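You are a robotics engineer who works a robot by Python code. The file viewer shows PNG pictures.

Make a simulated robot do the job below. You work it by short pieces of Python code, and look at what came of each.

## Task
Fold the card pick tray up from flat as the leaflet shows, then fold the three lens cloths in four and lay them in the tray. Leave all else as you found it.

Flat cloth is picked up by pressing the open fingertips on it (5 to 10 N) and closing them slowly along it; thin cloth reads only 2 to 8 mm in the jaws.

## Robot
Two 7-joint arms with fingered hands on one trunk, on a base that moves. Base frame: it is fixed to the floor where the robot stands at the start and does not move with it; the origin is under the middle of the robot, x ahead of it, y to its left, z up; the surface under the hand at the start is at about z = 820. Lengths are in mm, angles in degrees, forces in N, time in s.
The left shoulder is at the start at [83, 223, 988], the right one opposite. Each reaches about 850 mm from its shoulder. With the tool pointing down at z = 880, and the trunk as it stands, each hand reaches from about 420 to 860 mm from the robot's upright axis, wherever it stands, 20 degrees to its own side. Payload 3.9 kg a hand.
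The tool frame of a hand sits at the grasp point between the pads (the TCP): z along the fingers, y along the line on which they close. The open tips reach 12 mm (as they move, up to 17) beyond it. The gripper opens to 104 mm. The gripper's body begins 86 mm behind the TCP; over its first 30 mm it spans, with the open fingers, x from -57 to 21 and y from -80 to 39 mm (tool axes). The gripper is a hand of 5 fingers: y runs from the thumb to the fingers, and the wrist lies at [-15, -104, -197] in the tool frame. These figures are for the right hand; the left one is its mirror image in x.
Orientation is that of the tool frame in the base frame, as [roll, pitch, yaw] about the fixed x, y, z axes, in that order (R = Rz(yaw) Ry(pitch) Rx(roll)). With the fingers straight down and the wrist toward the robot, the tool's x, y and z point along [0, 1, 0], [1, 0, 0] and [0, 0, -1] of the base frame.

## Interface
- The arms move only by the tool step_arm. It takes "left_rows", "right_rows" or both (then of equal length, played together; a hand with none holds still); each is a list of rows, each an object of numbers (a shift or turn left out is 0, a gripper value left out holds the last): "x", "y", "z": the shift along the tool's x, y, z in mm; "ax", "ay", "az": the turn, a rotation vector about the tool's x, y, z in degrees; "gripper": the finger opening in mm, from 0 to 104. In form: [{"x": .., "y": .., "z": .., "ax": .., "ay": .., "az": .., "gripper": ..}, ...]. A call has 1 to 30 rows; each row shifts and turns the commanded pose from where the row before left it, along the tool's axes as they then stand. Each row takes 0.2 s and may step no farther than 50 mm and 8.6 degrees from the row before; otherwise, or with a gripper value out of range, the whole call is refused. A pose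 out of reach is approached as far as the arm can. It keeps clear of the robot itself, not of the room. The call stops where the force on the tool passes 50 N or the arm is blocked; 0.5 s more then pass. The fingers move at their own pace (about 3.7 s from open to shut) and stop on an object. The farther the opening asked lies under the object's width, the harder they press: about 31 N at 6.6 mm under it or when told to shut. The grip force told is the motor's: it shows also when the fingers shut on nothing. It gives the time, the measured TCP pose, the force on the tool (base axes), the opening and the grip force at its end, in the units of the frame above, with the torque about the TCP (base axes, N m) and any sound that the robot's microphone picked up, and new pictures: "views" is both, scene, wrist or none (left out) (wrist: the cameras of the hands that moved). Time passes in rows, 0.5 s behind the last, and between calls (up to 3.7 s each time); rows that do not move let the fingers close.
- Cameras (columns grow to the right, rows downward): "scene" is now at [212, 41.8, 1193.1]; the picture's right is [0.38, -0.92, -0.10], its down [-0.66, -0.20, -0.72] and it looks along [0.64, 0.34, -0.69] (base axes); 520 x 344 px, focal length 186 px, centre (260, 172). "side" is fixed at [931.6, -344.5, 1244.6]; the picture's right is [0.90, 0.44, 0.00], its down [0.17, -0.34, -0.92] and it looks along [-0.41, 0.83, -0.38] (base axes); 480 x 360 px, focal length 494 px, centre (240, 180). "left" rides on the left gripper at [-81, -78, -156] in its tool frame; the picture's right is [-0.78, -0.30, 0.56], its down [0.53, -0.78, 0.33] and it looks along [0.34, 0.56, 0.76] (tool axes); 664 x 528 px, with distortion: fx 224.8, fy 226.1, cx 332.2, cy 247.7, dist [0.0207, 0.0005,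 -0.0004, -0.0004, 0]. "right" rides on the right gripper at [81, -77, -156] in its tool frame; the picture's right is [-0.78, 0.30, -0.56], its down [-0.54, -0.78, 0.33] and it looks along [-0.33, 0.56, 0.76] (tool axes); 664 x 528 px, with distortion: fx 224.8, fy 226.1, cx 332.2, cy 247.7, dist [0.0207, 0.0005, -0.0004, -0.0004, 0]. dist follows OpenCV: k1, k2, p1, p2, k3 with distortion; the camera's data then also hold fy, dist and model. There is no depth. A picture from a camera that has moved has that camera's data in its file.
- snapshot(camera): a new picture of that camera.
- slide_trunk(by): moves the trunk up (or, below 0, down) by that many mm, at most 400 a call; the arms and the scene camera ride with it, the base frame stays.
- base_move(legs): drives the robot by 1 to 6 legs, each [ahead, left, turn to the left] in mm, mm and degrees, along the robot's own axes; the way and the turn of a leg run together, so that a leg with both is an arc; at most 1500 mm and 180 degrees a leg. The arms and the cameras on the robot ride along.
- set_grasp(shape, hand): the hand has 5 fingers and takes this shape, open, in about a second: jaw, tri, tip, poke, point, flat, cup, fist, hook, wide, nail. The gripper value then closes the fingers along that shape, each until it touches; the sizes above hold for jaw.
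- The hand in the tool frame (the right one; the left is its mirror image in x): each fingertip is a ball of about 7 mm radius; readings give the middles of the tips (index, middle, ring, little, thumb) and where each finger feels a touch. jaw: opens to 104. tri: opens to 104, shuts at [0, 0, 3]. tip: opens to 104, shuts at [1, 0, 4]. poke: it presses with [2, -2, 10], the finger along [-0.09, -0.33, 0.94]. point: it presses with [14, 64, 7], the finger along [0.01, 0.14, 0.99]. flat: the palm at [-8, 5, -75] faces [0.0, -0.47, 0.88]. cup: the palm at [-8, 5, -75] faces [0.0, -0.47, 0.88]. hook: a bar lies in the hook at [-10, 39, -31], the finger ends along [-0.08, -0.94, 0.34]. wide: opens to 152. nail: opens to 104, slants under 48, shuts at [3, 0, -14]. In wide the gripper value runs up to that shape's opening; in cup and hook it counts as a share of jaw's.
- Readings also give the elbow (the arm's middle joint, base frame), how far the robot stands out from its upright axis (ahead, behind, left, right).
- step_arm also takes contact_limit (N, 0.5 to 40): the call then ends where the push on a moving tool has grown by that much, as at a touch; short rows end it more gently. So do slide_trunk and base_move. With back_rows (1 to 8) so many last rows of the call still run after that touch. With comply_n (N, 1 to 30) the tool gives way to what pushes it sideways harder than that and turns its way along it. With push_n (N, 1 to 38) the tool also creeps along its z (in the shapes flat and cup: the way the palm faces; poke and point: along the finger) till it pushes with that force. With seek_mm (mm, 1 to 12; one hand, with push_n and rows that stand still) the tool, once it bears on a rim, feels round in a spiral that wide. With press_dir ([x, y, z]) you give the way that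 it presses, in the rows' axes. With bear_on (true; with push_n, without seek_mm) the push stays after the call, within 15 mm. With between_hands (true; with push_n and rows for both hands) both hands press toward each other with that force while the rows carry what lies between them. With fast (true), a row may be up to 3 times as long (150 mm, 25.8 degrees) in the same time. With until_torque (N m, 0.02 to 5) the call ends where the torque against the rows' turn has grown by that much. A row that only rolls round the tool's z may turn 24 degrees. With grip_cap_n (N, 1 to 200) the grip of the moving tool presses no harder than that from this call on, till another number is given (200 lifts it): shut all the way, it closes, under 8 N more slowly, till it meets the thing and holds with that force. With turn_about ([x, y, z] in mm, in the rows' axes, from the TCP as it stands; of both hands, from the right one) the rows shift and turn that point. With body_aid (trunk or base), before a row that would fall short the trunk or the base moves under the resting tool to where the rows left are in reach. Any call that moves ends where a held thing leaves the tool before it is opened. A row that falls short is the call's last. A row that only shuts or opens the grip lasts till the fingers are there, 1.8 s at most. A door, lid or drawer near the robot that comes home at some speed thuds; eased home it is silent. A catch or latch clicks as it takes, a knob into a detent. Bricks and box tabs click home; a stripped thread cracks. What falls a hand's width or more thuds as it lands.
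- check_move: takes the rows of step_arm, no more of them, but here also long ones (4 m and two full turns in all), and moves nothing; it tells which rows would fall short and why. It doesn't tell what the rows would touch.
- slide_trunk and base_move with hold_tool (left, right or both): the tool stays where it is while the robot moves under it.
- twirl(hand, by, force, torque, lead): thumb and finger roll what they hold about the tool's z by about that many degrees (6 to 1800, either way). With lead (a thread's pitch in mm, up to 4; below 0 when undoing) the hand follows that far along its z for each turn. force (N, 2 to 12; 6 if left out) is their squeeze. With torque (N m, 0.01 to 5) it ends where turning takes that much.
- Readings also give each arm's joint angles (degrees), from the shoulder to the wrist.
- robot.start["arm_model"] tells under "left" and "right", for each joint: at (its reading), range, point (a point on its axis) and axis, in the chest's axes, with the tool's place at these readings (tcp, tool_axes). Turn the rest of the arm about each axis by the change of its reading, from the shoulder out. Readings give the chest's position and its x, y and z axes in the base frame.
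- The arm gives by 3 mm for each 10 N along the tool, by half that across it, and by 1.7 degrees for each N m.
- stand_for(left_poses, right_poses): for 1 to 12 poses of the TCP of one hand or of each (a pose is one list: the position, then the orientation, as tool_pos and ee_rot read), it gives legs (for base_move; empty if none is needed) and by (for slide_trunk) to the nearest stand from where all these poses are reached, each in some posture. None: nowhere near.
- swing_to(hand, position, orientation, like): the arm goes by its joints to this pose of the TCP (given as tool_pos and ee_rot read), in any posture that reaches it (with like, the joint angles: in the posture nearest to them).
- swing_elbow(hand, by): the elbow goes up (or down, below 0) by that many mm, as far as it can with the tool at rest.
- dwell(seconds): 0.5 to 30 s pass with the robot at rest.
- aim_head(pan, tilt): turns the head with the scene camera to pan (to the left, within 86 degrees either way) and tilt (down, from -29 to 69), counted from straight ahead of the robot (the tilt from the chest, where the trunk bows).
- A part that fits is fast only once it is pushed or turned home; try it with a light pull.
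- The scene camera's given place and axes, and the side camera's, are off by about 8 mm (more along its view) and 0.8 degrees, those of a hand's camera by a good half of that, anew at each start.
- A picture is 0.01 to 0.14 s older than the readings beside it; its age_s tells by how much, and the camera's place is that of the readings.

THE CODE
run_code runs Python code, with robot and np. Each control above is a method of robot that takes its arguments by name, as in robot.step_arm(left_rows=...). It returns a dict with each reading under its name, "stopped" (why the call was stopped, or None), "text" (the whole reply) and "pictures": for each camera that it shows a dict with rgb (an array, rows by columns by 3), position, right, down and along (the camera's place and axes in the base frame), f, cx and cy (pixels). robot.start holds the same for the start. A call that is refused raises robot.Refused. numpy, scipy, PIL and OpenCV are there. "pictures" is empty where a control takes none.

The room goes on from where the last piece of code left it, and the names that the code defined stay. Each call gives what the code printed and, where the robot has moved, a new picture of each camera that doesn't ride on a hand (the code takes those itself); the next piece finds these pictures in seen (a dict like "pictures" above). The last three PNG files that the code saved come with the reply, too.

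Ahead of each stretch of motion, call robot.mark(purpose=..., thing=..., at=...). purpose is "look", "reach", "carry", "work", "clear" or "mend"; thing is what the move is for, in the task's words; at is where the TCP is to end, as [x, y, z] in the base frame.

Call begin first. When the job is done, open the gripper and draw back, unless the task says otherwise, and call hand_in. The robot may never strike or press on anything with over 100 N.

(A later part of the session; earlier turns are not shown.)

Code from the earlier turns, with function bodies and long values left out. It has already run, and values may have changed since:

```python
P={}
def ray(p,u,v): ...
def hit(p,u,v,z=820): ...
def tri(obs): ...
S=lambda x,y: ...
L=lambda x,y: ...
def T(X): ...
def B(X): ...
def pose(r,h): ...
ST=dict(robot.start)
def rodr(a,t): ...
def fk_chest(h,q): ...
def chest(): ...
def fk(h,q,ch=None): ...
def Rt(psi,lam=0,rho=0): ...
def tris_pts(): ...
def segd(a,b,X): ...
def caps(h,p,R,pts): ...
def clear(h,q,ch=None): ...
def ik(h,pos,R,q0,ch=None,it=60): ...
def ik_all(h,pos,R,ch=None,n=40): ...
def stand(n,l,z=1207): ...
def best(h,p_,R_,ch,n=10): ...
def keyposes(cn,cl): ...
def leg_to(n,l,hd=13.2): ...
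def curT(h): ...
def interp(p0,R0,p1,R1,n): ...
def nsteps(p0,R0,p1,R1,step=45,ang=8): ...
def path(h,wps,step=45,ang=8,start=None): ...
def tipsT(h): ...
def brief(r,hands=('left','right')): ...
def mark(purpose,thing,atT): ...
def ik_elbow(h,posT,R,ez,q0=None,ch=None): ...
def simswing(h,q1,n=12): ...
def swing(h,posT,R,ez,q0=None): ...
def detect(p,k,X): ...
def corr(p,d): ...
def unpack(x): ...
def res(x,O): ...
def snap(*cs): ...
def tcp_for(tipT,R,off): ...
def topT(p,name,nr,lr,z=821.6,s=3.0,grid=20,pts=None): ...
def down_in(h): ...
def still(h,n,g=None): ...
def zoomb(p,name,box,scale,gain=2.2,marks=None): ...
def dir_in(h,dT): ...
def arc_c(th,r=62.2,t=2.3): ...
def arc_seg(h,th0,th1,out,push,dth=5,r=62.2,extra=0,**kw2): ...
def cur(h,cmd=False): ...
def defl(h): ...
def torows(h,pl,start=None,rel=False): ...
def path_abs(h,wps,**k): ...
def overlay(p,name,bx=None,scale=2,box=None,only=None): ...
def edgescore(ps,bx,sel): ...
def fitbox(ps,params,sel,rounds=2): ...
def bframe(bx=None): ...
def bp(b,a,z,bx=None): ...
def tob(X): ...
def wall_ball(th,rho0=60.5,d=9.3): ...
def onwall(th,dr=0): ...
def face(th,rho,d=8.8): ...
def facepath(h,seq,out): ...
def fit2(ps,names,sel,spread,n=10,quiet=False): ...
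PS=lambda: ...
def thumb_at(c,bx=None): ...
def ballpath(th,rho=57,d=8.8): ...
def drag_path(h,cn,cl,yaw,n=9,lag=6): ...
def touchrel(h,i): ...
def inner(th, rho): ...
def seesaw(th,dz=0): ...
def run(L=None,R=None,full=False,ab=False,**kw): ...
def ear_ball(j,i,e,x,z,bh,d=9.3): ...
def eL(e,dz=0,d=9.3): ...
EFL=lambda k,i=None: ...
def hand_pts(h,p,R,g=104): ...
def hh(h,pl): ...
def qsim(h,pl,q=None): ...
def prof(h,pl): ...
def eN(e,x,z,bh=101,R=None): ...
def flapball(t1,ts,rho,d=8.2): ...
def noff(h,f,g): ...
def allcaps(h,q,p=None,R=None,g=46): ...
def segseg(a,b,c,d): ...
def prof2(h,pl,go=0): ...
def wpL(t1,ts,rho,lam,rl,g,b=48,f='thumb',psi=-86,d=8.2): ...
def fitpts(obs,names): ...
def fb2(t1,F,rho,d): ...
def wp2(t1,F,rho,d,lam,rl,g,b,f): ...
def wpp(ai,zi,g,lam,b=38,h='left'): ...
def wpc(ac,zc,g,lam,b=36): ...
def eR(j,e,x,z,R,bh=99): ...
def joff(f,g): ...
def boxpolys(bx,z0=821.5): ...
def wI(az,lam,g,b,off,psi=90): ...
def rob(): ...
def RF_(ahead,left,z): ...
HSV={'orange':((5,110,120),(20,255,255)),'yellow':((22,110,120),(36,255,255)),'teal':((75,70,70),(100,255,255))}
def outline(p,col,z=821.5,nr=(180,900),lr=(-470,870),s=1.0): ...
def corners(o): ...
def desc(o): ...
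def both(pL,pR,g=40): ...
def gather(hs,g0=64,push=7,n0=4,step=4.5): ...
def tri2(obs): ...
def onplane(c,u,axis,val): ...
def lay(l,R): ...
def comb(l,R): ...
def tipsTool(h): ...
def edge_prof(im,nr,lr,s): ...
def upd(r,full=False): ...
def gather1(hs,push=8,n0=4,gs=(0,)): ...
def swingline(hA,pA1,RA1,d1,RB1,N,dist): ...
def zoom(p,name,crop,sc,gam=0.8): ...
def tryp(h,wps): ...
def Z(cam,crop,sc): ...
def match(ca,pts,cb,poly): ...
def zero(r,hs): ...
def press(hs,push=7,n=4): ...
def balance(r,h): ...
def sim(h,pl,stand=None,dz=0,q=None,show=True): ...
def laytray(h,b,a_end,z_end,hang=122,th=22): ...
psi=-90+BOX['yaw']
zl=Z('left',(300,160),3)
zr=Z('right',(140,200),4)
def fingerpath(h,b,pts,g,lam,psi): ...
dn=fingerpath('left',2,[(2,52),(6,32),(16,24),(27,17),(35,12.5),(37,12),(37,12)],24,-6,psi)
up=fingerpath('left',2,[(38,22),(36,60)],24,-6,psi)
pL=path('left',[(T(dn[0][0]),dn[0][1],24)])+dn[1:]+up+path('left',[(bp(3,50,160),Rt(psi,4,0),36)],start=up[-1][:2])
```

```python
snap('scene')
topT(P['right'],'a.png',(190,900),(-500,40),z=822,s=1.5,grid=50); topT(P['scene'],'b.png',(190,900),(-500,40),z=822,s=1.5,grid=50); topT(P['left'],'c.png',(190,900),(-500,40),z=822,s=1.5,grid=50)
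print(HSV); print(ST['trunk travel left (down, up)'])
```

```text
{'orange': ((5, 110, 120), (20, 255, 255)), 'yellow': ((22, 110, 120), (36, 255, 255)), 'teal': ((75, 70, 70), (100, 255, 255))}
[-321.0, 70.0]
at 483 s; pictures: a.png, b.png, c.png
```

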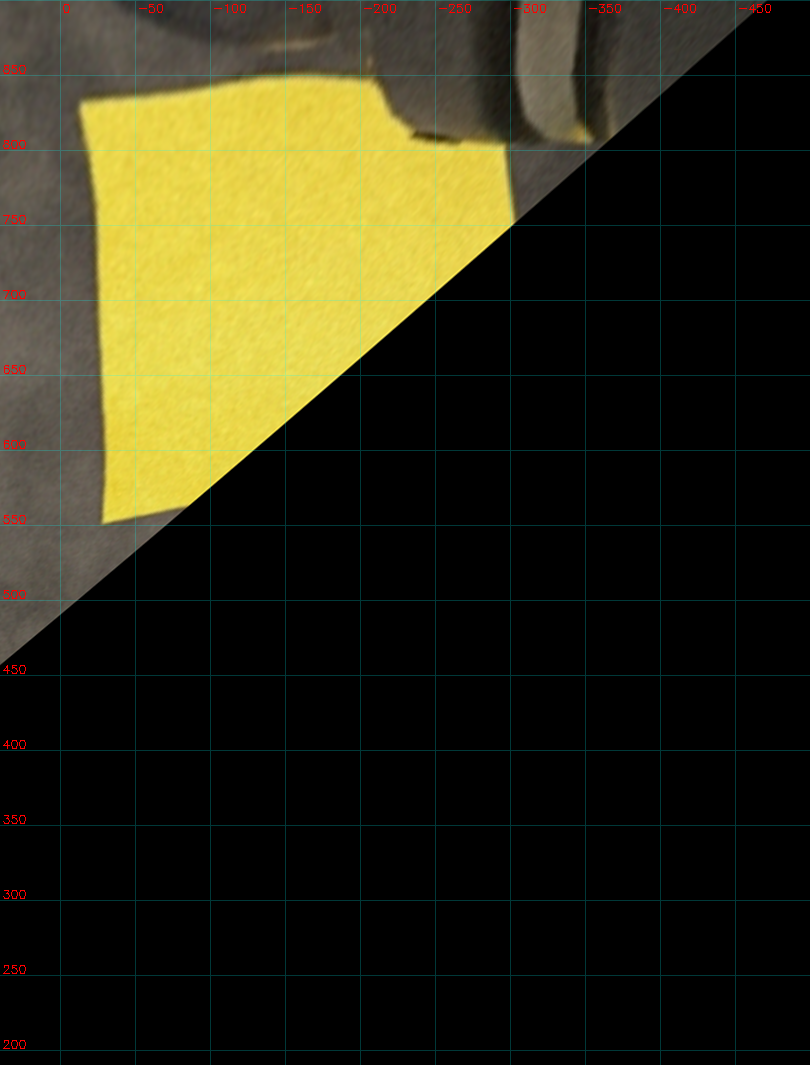

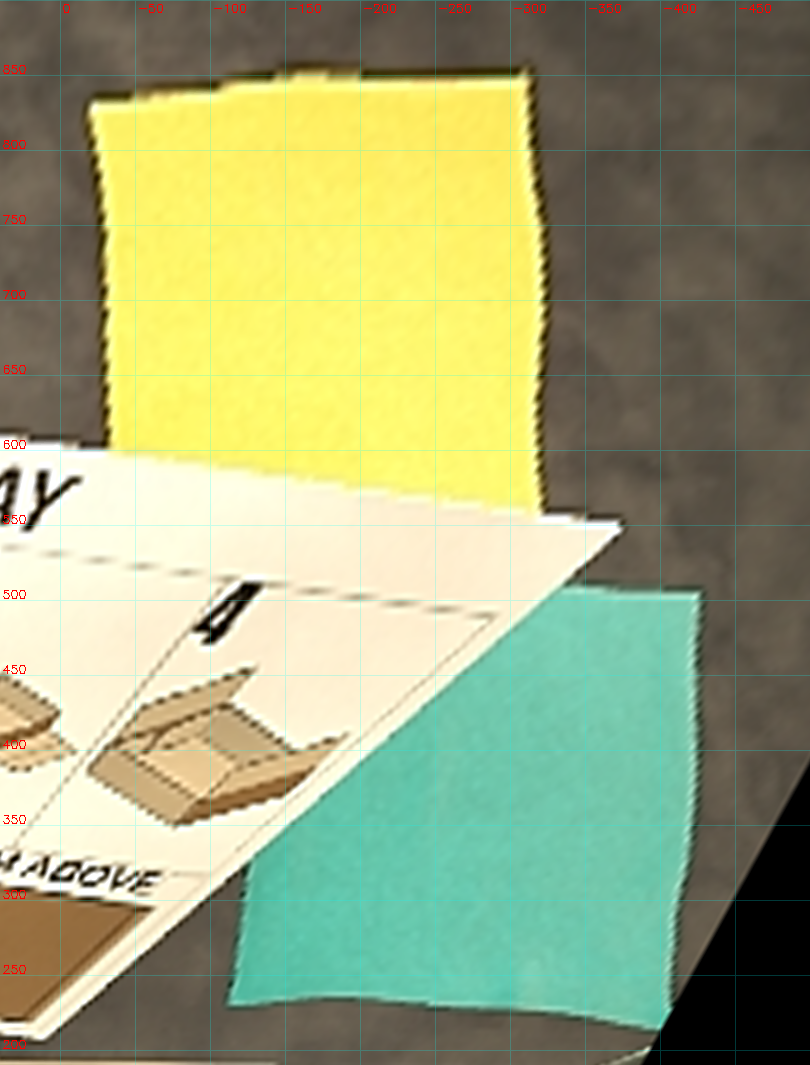

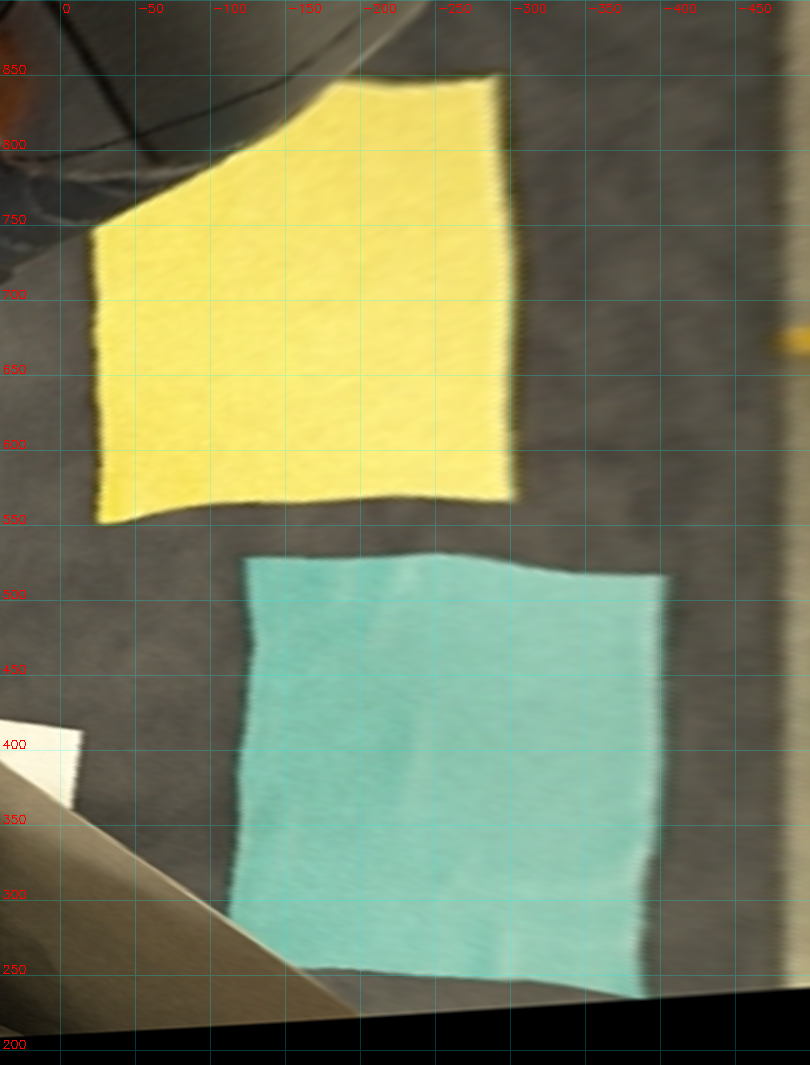

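```python
def chAt(stand,dz=0):
    c,C=chest(); n0,l0,_=rob(); return (c+B([stand[0]-n0,stand[1]-l0,dz]),C)
Q0={'left':[55,40,-81,114,21,-73,80],'right':[67,41,-95,111,26,-63,82]}
def elb(h,pos,R,stand,ezs,dz=0,q0=None):
    ch=chAt(stand,dz); o=[]
    for ez in ezs:
        q,e=ik_elbow(h,np.array(pos,float),R,ez,q0 if q0 is not None else Q0[h],ch); E=T(fk(h,q,ch)[2][3]); o.append(f"[{E[0]:.0f},{E[1]:.0f},{E[2]:.0f}] {clear(h,q,ch)[0]}{clear(h,q,ch)[1][0]}"+(f"!{e:.0f}" if e>1 else '')+f" q4={q[3]:.0f},q6={q[5]:.0f}")
    print(h,np.round(pos).tolist(),stand,dz,' | '.join(o))
print('yellow gather')
for st in[(96,-165),(96,-190)]:
    for dz in(0,60):
        elb('left',(695,-51,834),Rt(0,0,-4),st,(1050,1150,1250),dz)
elb('right',(705,-267,834),Rt(6,0,4),(96,-180),(1050,1150))
print('yellow lay')
elb('left',(590,-150,842),Rt(-2,32,-5),(96,-190),(1000,1100,1200)); elb('left',(640,-170,842),Rt(-2,32,-5),(96,-190),(1000,1100,1200))
print('teal')
for st in[(-100,-255),(-60,-255)]:
    elb('left',(387,-147,834),Rt(-6,0,-4),st,(1000,1100,1200)); elb('left',(400,-160,970),Rt(-6,15,-4),st,(1000,1100,1200)); elb('left',(280,-160,842),Rt(-2,32,-5),st,(1000,1100,1200))
print('right tray')
for st in[(96,150),(96,240),(96,300)]:
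    elb('right',bp(0,-25,40),Rt(88,22,0),st,(1100,1180,1260),0,[65,4,-77,38,127,-56,86]); elb('right',bp(0,75,160),Rt(88,15,0),st,(1100,1180,1260),0,[65,4,-77,38,127,-56,86])
```

```text
yellow gather
left [695, -51, 834] (96, -165) 0 [371,186,1050] -51u q4=78,q6=-61 | [409,188,1150] 7u q4=78,q6=-47 | [434,118,1248] 87f q4=78,q6=-26
left [695, -51, 834] (96, -165) 60 [342,150,1050] -44f q4=71,q6=-58 | [396,176,1150] 6u q4=71,q6=-45 | [436,118,1250] 89f q4=71,q6=-27
left [695, -51, 834] (96, -190) 0 [362,176,1050] -46u q4=79,q6=-60 | [400,181,1150] 6u q4=79,q6=-45 | [430,112,1248] 85f q4=79,q6=-25
left [695, -51, 834] (96, -190) 60 [335,139,1050] -43f q4=72,q6=-57 | [388,168,1150] 5f q4=72,q6=-44 | [432,112,1250] 87f q4=72,q6=-26
right [705, -267, 834] (96, -180) 0 [384,-514,1050] 280c q4=74,q6=-59 | [421,-515,1150] 280c q4=74,q6=-43
yellow lay
left [590, -150, 842] (96, -190) 0 [321,178,1000] -44f q4=107,q6=-70 | [399,153,1100] -43u q4=107,q6=-78 | [441,60,1198] 1f q4=107,q6=-81
left [640, -170, 842] (96, -190) 0 [340,148,1000] -53u q4=96,q6=-65 | [408,130,1100] -39u q4=96,q6=-71 | [443,43,1200] 27f q4=96,q6=-72
teal
left [387, -147, 834] (-100, -255) 0 [107,135,1000] 52f q4=105,q6=-72 | [160,159,1100] 49f q4=105,q6=-61 | [202,129,1200] 54f q4=105,q6=-48
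left [400, -160, 970] (-100, -255) 0 [118,122,1000] 80w q4=120,q6=-83 | [152,169,1100] 80w q4=120,q6=-75 | [175,169,1200] 80w q4=120,q6=-66
left [280, -160, 842] (-100, -255) 0 [59,177,1000] 111p q4=127,q6=-79 | [183,126,1100] 111p q4=127,q6=-95 | [224,69,1146] 109u q4=127,q6=-101
left [387, -147, 834] (-60, -255) 0 [131,151,1000] 45f q4=114,q6=-74 | [190,171,1100] 41f q4=114,q6=-65 | [237,138,1200] 46f q4=114,q6=-53
left [400, -160, 970] (-60, -255) 0 [147,136,1000] 80w q4=128,q6=-87 | [184,178,1100] 80w q4=128,q6=-79 | [209,176,1200] 80w q4=128,q6=-71
left [280, -160, 842] (-60, -255) 0 [97,178,1000] 111p q4=131,q6=-85 | [239,97,1100] 76u q4=131,q6=-106 | [257,69,1119] 67u q4=131,q6=-108
right tray
right [628.0, 251.0, 862.0] (96, 150) 0 [424,-114,1100] 46u q4=54,q6=-40 | [434,-107,1130] 52u q4=54,q6=-37 | [434,-107,1130] 52u q4=54,q6=-37
right [632.0, 351.0, 982.0] (96, 150) 0 [416,2,1100] -30u q4=45,q6=-64 | [438,-23,1180] 46u q4=45,q6=-46 | [437,-11,1221] 76u q4=45,q6=-40
right [628.0, 251.0, 862.0] (96, 240) 0 [408,-94,1100] 18u q4=61,q6=-44 | [421,-87,1136] 31u q4=61,q6=-41 | [421,-87,1137] 31u q4=61,q6=-41
right [632.0, 351.0, 982.0] (96, 240) 0 [426,-8,1100] -28u q4=62,q6=-62 | [441,-25,1180] 43u q4=62,q6=-45 | [442,-8,1240] 88u q4=62,q6=-38
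right [628.0, 251.0, 862.0] (96, 300) 0 [392,-70,1100] -3u q4=63,q6=-49 | [407,-64,1139] 17u q4=63,q6=-45 | [407,-64,1139] 17u q4=63,q6=-45
right [632.0, 351.0, 982.0] (96, 300) 0 [418,0,1100] -31u q4=68,q6=-63 | [431,-15,1180] 40u q4=68,q6=-47 | [434,3,1245] 93u q4=68,q6=-39
at 483 s; pictures: none, as the robot has not moved
```

```python
n0,l0,_=rob()
RLt=Rt(-6,0,-4); RRt=Rt(0,0,4)
wL=[((615,400,1075),Rt(-55,4,-2),50),((n0+487,l0+118,1150),Rt(-8,3,-5),50)]; wR=[((n0+480,l0-116,1150),Rt(2,3,5),50,12)]
pL=path('left',wL); pR=path('right',wR); qL=prof('left',pL); qR=prof('right',pR); both(pL,pR,50)
print(tryp('left',wL),tryp('right',wR))
for h,q in(('left',qL),('right',qR)):
    print(h,[clear(h,q,chAt((n0+(-100-n0)*t,l0+(-255-l0)*t)))[0] for t in np.linspace(0,1,14)])
for st in[(-100,-255)]:
    elb('left',(320,-265,834),Rt(-90,0,0),st,(1100,1150,1200),0,[78,34,-102,91,106,-42,-45]); elb('left',(340,-265,1250),Rt(-90,10,0),st,(1200,1300),0,[78,34,-102,91,106,-42,-45])
```

```text
100c 101c 107c 117c 130c 139c 150c 162c 172p 182p 193p [123, 44, -104, 112, 81, -65, 66]
167f 167f 167f 167f 165u 163u 161u 159u 158u 158u 158u 159u [116, 42, -94, 114, 75, -77, 74]
hands (47, 'cam-cam')
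('every row is in reach', [123, 44, -104, 112, 81, -65, 66], [323.0, 832.0, 1336.0], 100) ('every row is in reach', [116, 42, -94, 114, 75, -77, 74], [342.0, -33.0, 1310.0], 158)
left [193, 162, 142, 134, 129, 125, 120, 116, 112, 108, 105, 102, 112, 135]
right [159, 159, 155, 150, 145, 140, 138, 146, 166, 197, 234, 275, 313, 354]
left [320, -265, 834] (-100, -255) 0 [197,101,1100] 42f q4=91,q6=-45 | [216,92,1150] 46f q4=91,q6=-35 | [230,68,1200] 53f q4=91,q6=-24
left [340, -265, 1250] (-100, -255) 0 [239,37,1200] 122u q4=84,q6=-96 | [202,101,1300] 224u q4=84,q6=-72
at 483 s; pictures: scene, side
```

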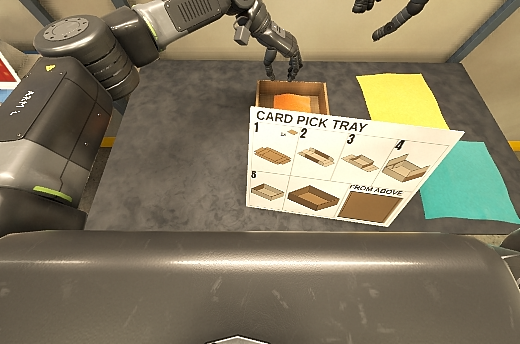

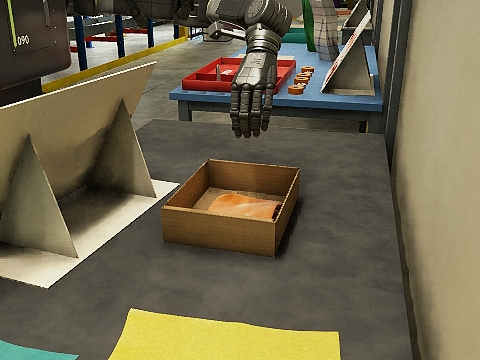

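```python
mark('reach','teal lens cloth',(387,-137,1150))
r=run(L=pL,R=pR)
ok=all(min(clear(h,np.array(ST[h+'_joint angles']),chAt((n0+(-100-n0)*t,l0+(-255-l0)*t)))[0] for t in np.linspace(0,1,14))>40 for h in('left','right')); print(ok)
if ok:
    r=robot.base_move(legs=[leg_to(-100,-255,13.2)]); upd(r); print(r['time'],r['stopped'],rob(),curT('left'),curT('right'))
    snap('left','right','side','scene')
    topT(P['left'],'a.png',(190,600),(-470,-40),z=822,s=2.5); topT(P['right'],'b.png',(190,600),(-470,-40),z=822,s=2.5)
    for c in('left','right'): print(c,end=' '); desc(outline(P[c],'teal',822,(190,600),(-470,-40)))
```

```text
t 486.2 stopped: None {}
  left TCP [ 577.2  520.1 1149.6] F [0.8 0.2 0.2] w 49.4 gf 0.0 idx [-31.5 231.3 326.3] thumb [-94.6 244.9 323.5] touch [] q [122, 44, -104, 112, 80, -66, 66] clr (194, 'palm')
  right TCP [ 569.4  285.  1150.6] F [-0.1 -0.1  0.4] w 47.8 gf 0.0 idx [-28.1  14.9 328. ] thumb [-91.6   3.4 325.1] touch [] q [116, 43, -94, 114, 75, -77, 74] clr (160, 'upper')
True
490.2 None (np.float64(-94.0), np.float64(-256.8), 0.5) [ 390.6 -133.  1149.2] [ 383.7 -368.1 1150. ]
left corners [[247.0, -112.0], [530.0, -131.0], [516.0, -409.0], [250.0, -392.0]] sides [284.0, 278.0, 267.0, 280.0] rect [ 386. -263.] [289. 293.] 87.1 area 78332
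right corners [[253.0, -113.0], [529.0, -131.0], [513.0, -410.0], [234.0, -393.0]] sides [277.0, 279.0, 280.0, 281.0] rect [ 385. -265.] [288. 292.] 86.6 area 78251
at 490 s; pictures: scene, side, a.png, b.png
```

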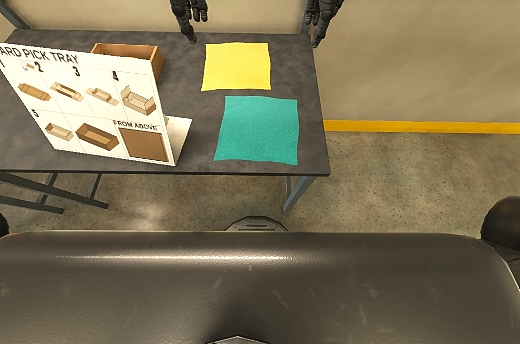

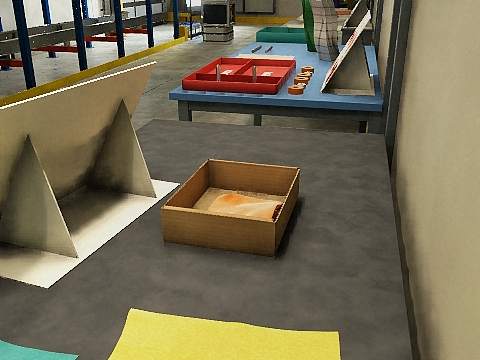

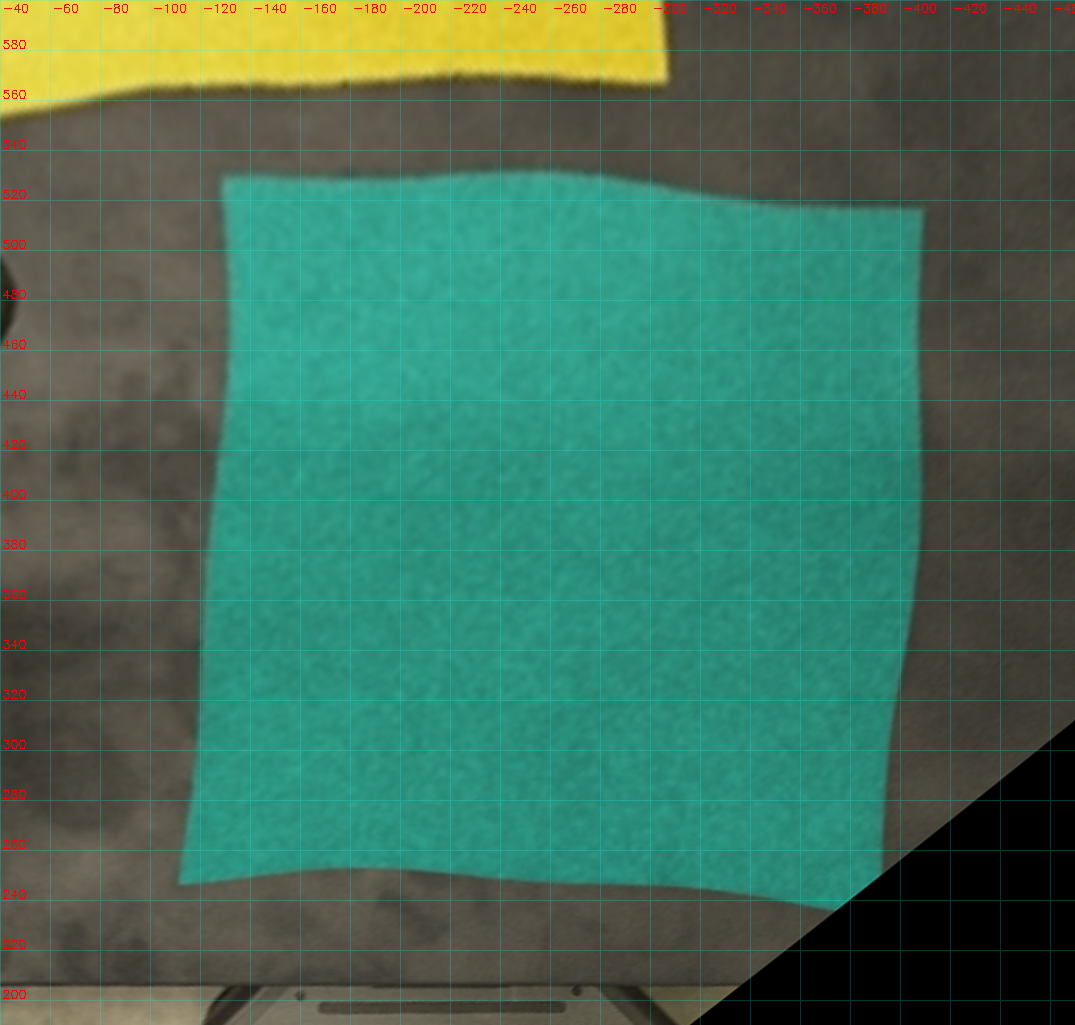

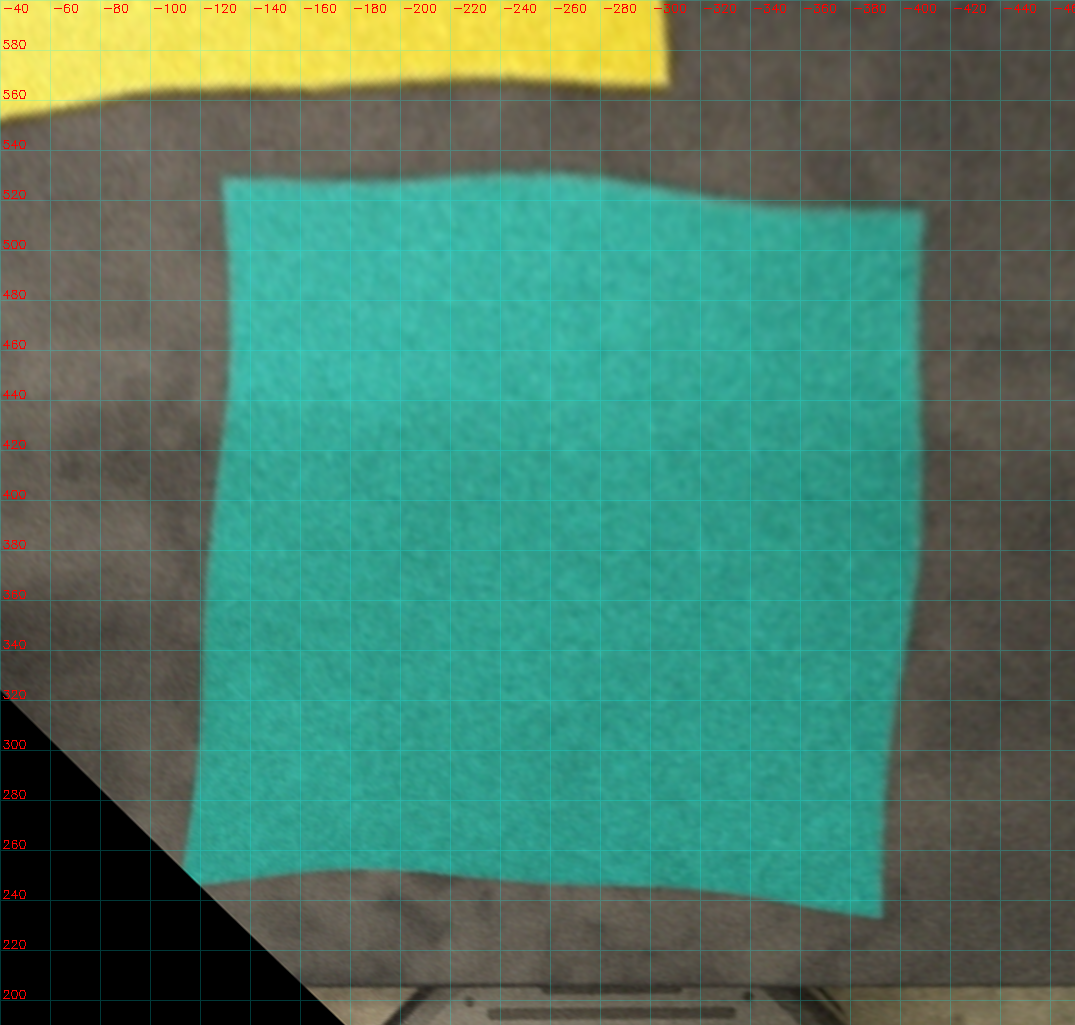

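```python
RLt=Rt(-6,-0.3,-2.5); RRt=Rt(0,-0.3,2.5)
gL=np.array([389.5,-156,0]); gR=np.array([377.5,-376,0])
pL=path('left',[(gL+(0,0,870),RLt,50,7),(gL+(0,0,846),RLt,50),(gL+(0,0,839),RLt,50)]); pR=path('right',[(gR+(0,0,870),RRt,50,7),(gR+(0,0,846),RRt,50),(gR+(0,0,839),RRt,50)])
q=prof('left',pL); prof('right',pR); both(pL,pR,50)
print(robot.check_move(left_rows=torows('left',pL),right_rows=torows('right',pR))['text'][:100])
```

```text
106p 87p 75p 71w 70w 78w 70f 62f 60f [88, 32, -119, 105, 36, -54, 95]
329c 309c 293c 282c 275c 271c 272c 275c 276c [83, 38, -113, 110, 33, -62, 96]
hands (9, 'cam-cam')
every row is in reach
left fingertips at the last pose, as now bent (base frame): [[447.0, -67.0, 83
at 490 s; pictures: scene, side
```

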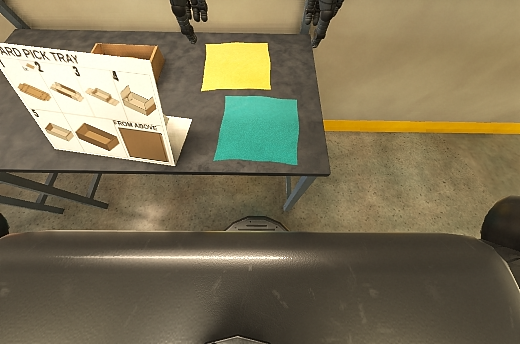

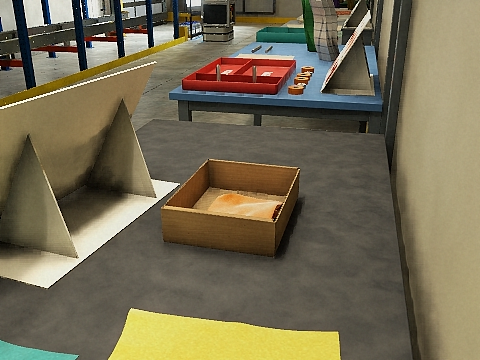

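```python
mark('reach','teal lens cloth',(377.5,-376,833))
r=run(L=pL,R=pR); zero(r,['left','right'])
r=press(['left','right'],8,4)
```

```text
t 492.5 stopped: None {}
  left TCP [ 389.  -157.5  839.4] F [ 0.9 -0.1  0.2] w 49.4 gf 0.0 idx [-190.5 -452.2   14. ] thumb [-254.3 -441.3   15.1] touch [] q [88, 32, -118, 106, 36, -55, 94] clr (61, 'fore')
  right TCP [ 377.4 -377.   839.2] F [-0.5 -0.3  0.3] w 47.8 gf 0.1 idx [-191.7 -656.    14.5] thumb [-255.6 -665.2   15.4] touch [] q [83, 38, -112, 110, 33, -62, 96] clr (277, 'cam')
t 493.7 stopped: None {}
  left TCP [ 389.8 -157.5  832.1] F [0.3 1.  8.8] w 49.9 gf 0.0 idx [-189.7 -452.2    7. ] thumb [-255.4 -441.8    7.8] touch [] q [87, 32, -118, 104, 34, -54, 95] clr (58, 'fore')
  right TCP [ 377.6 -376.7  831.9] F [-0.5 -0.9  8.5] w 49.7 gf 0.0 idx [-191.5 -655.6    7.4] thumb [-255.4 -664.8    8. ] touch [] q [82, 38, -112, 109, 32, -62, 96] clr (276, 'cam')
left F tool [ 0.8 -0.6 -8.6] centre of load x,y 4.4 13.3
[[ 420.4 -167.3  828.5]
 [ 421.6 -149.1  828.6]
 [ 355.2 -154.1  829.3]]
right F tool [-0.3 -0.  -8.2] centre of load x,y -12.1 -5.2
[[ 410.  -370.5  828.9]
 [ 409.8 -387.8  829.5]
 [ 345.8 -376.9  829.5]]
at 494 s; pictures: scene, side
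```

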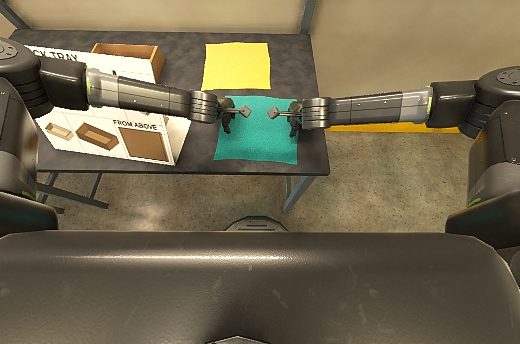

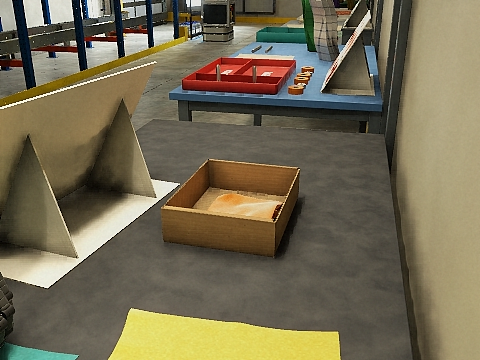

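```python
mark('work','teal lens cloth',(377.5,-376,832))
r=robot.step_arm(left_rows=[{'ax':-0.5},{'gripper':0},{'x':0},{'x':0}],right_rows=[{'x':0},{'gripper':0},{'x':0},{'x':0}],push_n=8); upd(r); print(r['time'],r['stopped'],r['left_width'],r['right_width'],r['left_finger_force'],r['right_finger_force']); print(curT('left'),curT('right')); print(tipsT('left')[[0,1,4]],tipsT('right')[[0,1,4]])
snap('left','right','side','scene')
topT(P['left'],'a.png',(190,600),(-470,-40),z=822,s=2.5); topT(P['right'],'b.png',(190,600),(-470,-40),z=822,s=2.5); topT(P['scene'],'c.png',(190,600),(-470,-40),z=822,s=2)
```

```text
497.4 None 0.0 0.0 31.0 31.0
[ 389.6 -158.1  833.3] [ 377.3 -375.4  832.8]
[[ 391.2 -166.3  829.6]
 [ 393.3 -148.9  828.6]
 [ 379.7 -157.1  829.2]] [[ 381.3 -368.9  829.1]
 [ 381.5 -384.4  829. ]
 [ 367.8 -376.6  829.2]]
at 497 s; pictures: scene, side, a.png, b.png, c.png
```

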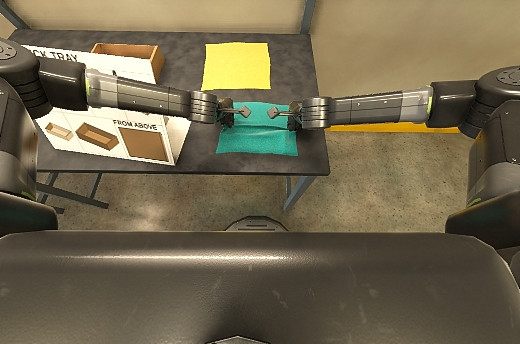

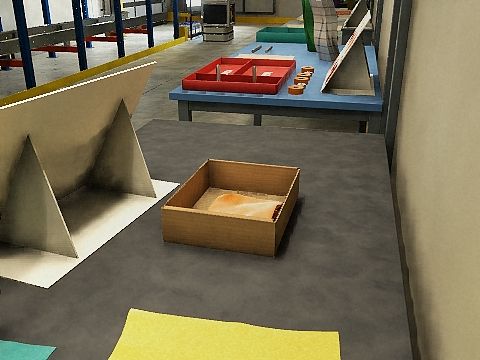

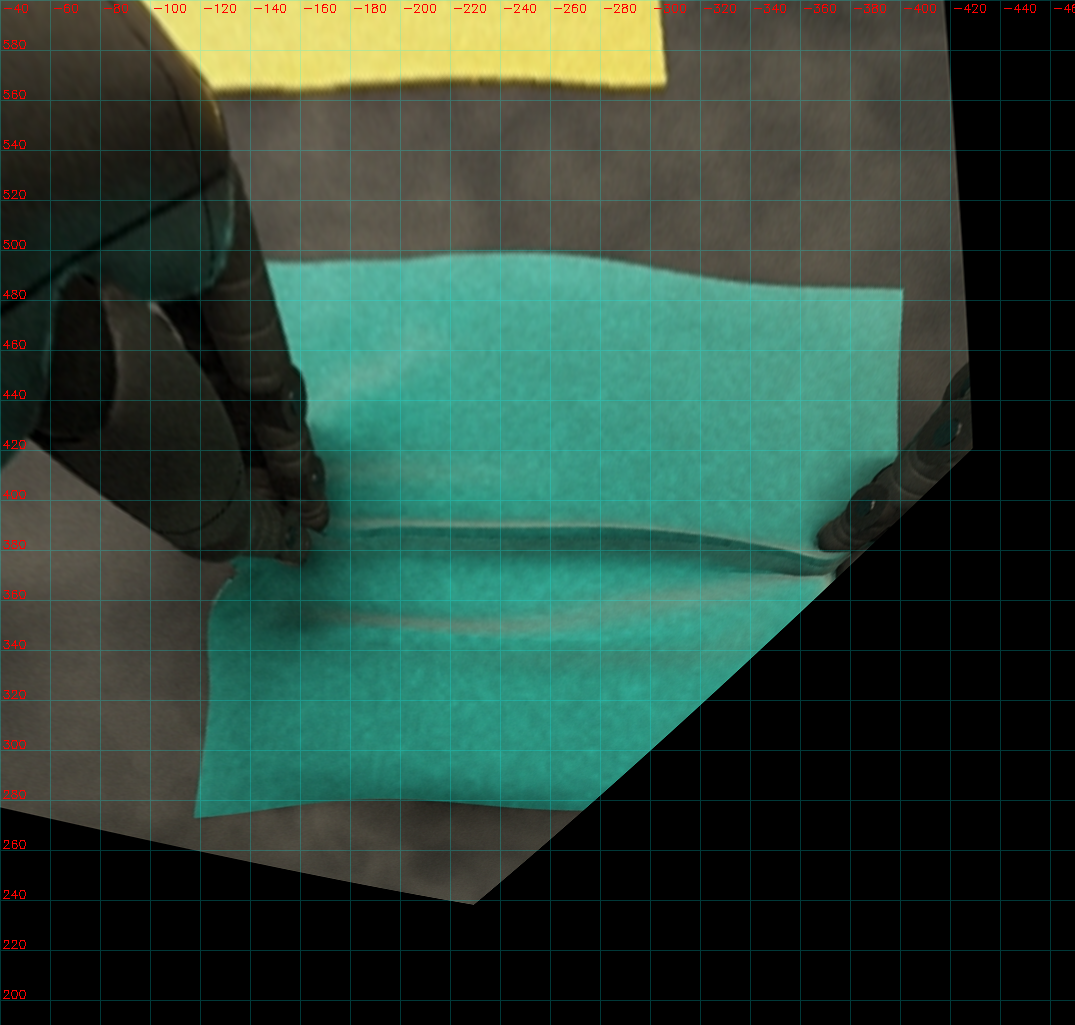

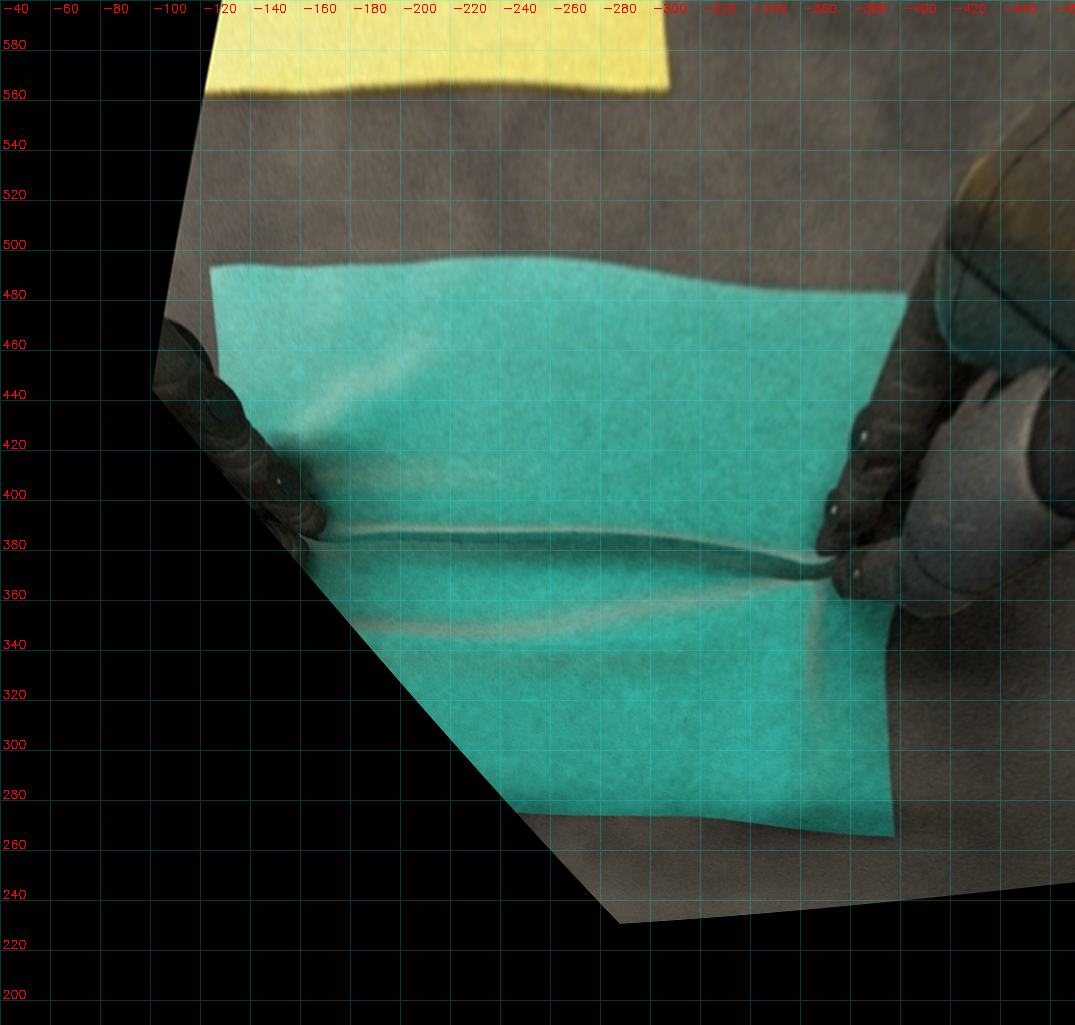

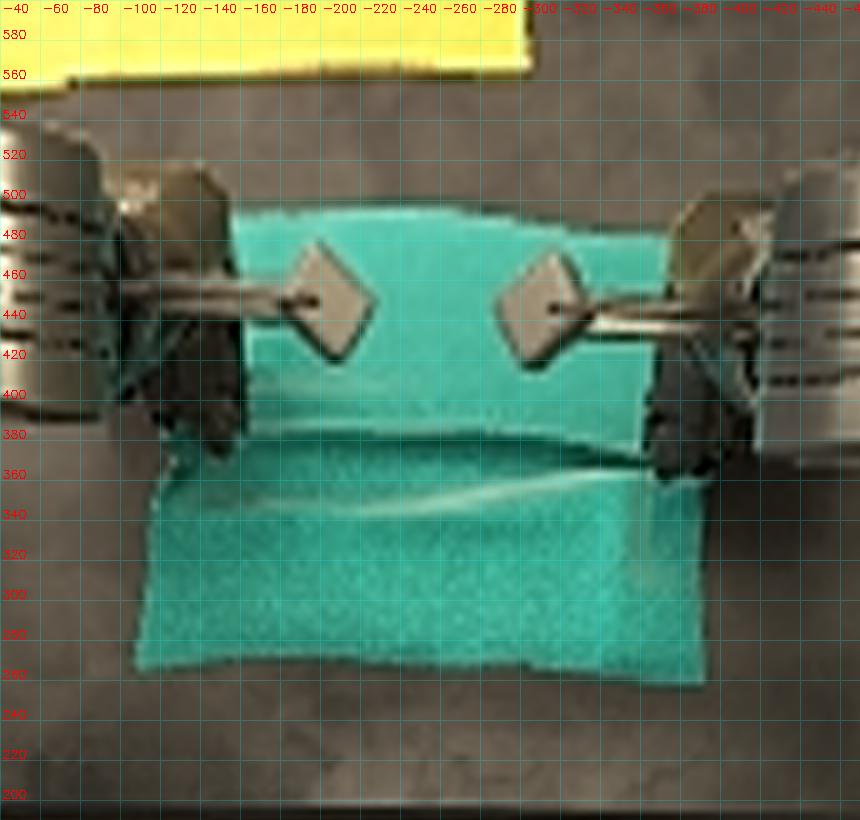

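```python
RLt=Rt(-3,10,-4); RRt=Rt(3,10,4)
pL=path('left',[((389.5,-158,850),None,0),((390,-159,880),None,0),((392,-165,975),RLt,0,3)]); pR=path('right',[((377.5,-375.5,850),None,0),((379,-376.5,880),None,0),((392,-382.5,975),RRt,0,3)])
prof('left',pL); both(pL,pR,0)
mark('work','teal lens cloth',(392,-382,975))
r=run(L=pL,R=pR,ab=True); snap('left','right','side','scene')
zoom(P['left'],'a.png',(264,60,664,440),2.6); zoom(P['right'],'b.png',(0,60,400,440),2.6); zoom(P['scene'],'c.png',(185,50,340,185),6,0.7)
```

```text
65f 76f 89w 87w 91w [101, 37, -112, 119, 38, -65, 98]
hands (6, 'cam-cam')
t 498.9 stopped: stopped in row 5 (left hand): the force on the tool passed its limit at 66 N (the readings are from after the stop); the commanded pose is now the measured one {'stops so far': '1, the hardest at 66 N', 'stopped in row 5 (left hand)': 'the force on the tool passed its limit at 66 N (the readings are from after the stop); the commanded pose is now the measured one'}
  left TCP [ 392.2 -161.   927.8] F [ 0.8 -1.  -0.2] w 0.0 gf 31.2 idx [-215.1 -454.2  103. ] thumb [-221.2 -445.   104.4] touch [] q [97, 36, -114, 115, 39, -61, 95] clr (87, 'wrist')
  right TCP [ 386.7 -379.4  928.8] F [-0.5  0.9  0. ] w 0.0 gf 31.3 idx [-210.6 -658.8  104. ] thumb [-223.5 -667.3  103. ] touch [] q [92, 43, -108, 118, 38, -66, 92] clr (281, 'cam')
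at 499 s; hardest force stop 66 N; pictures: scene, side, a.png, b.png, c.png
```

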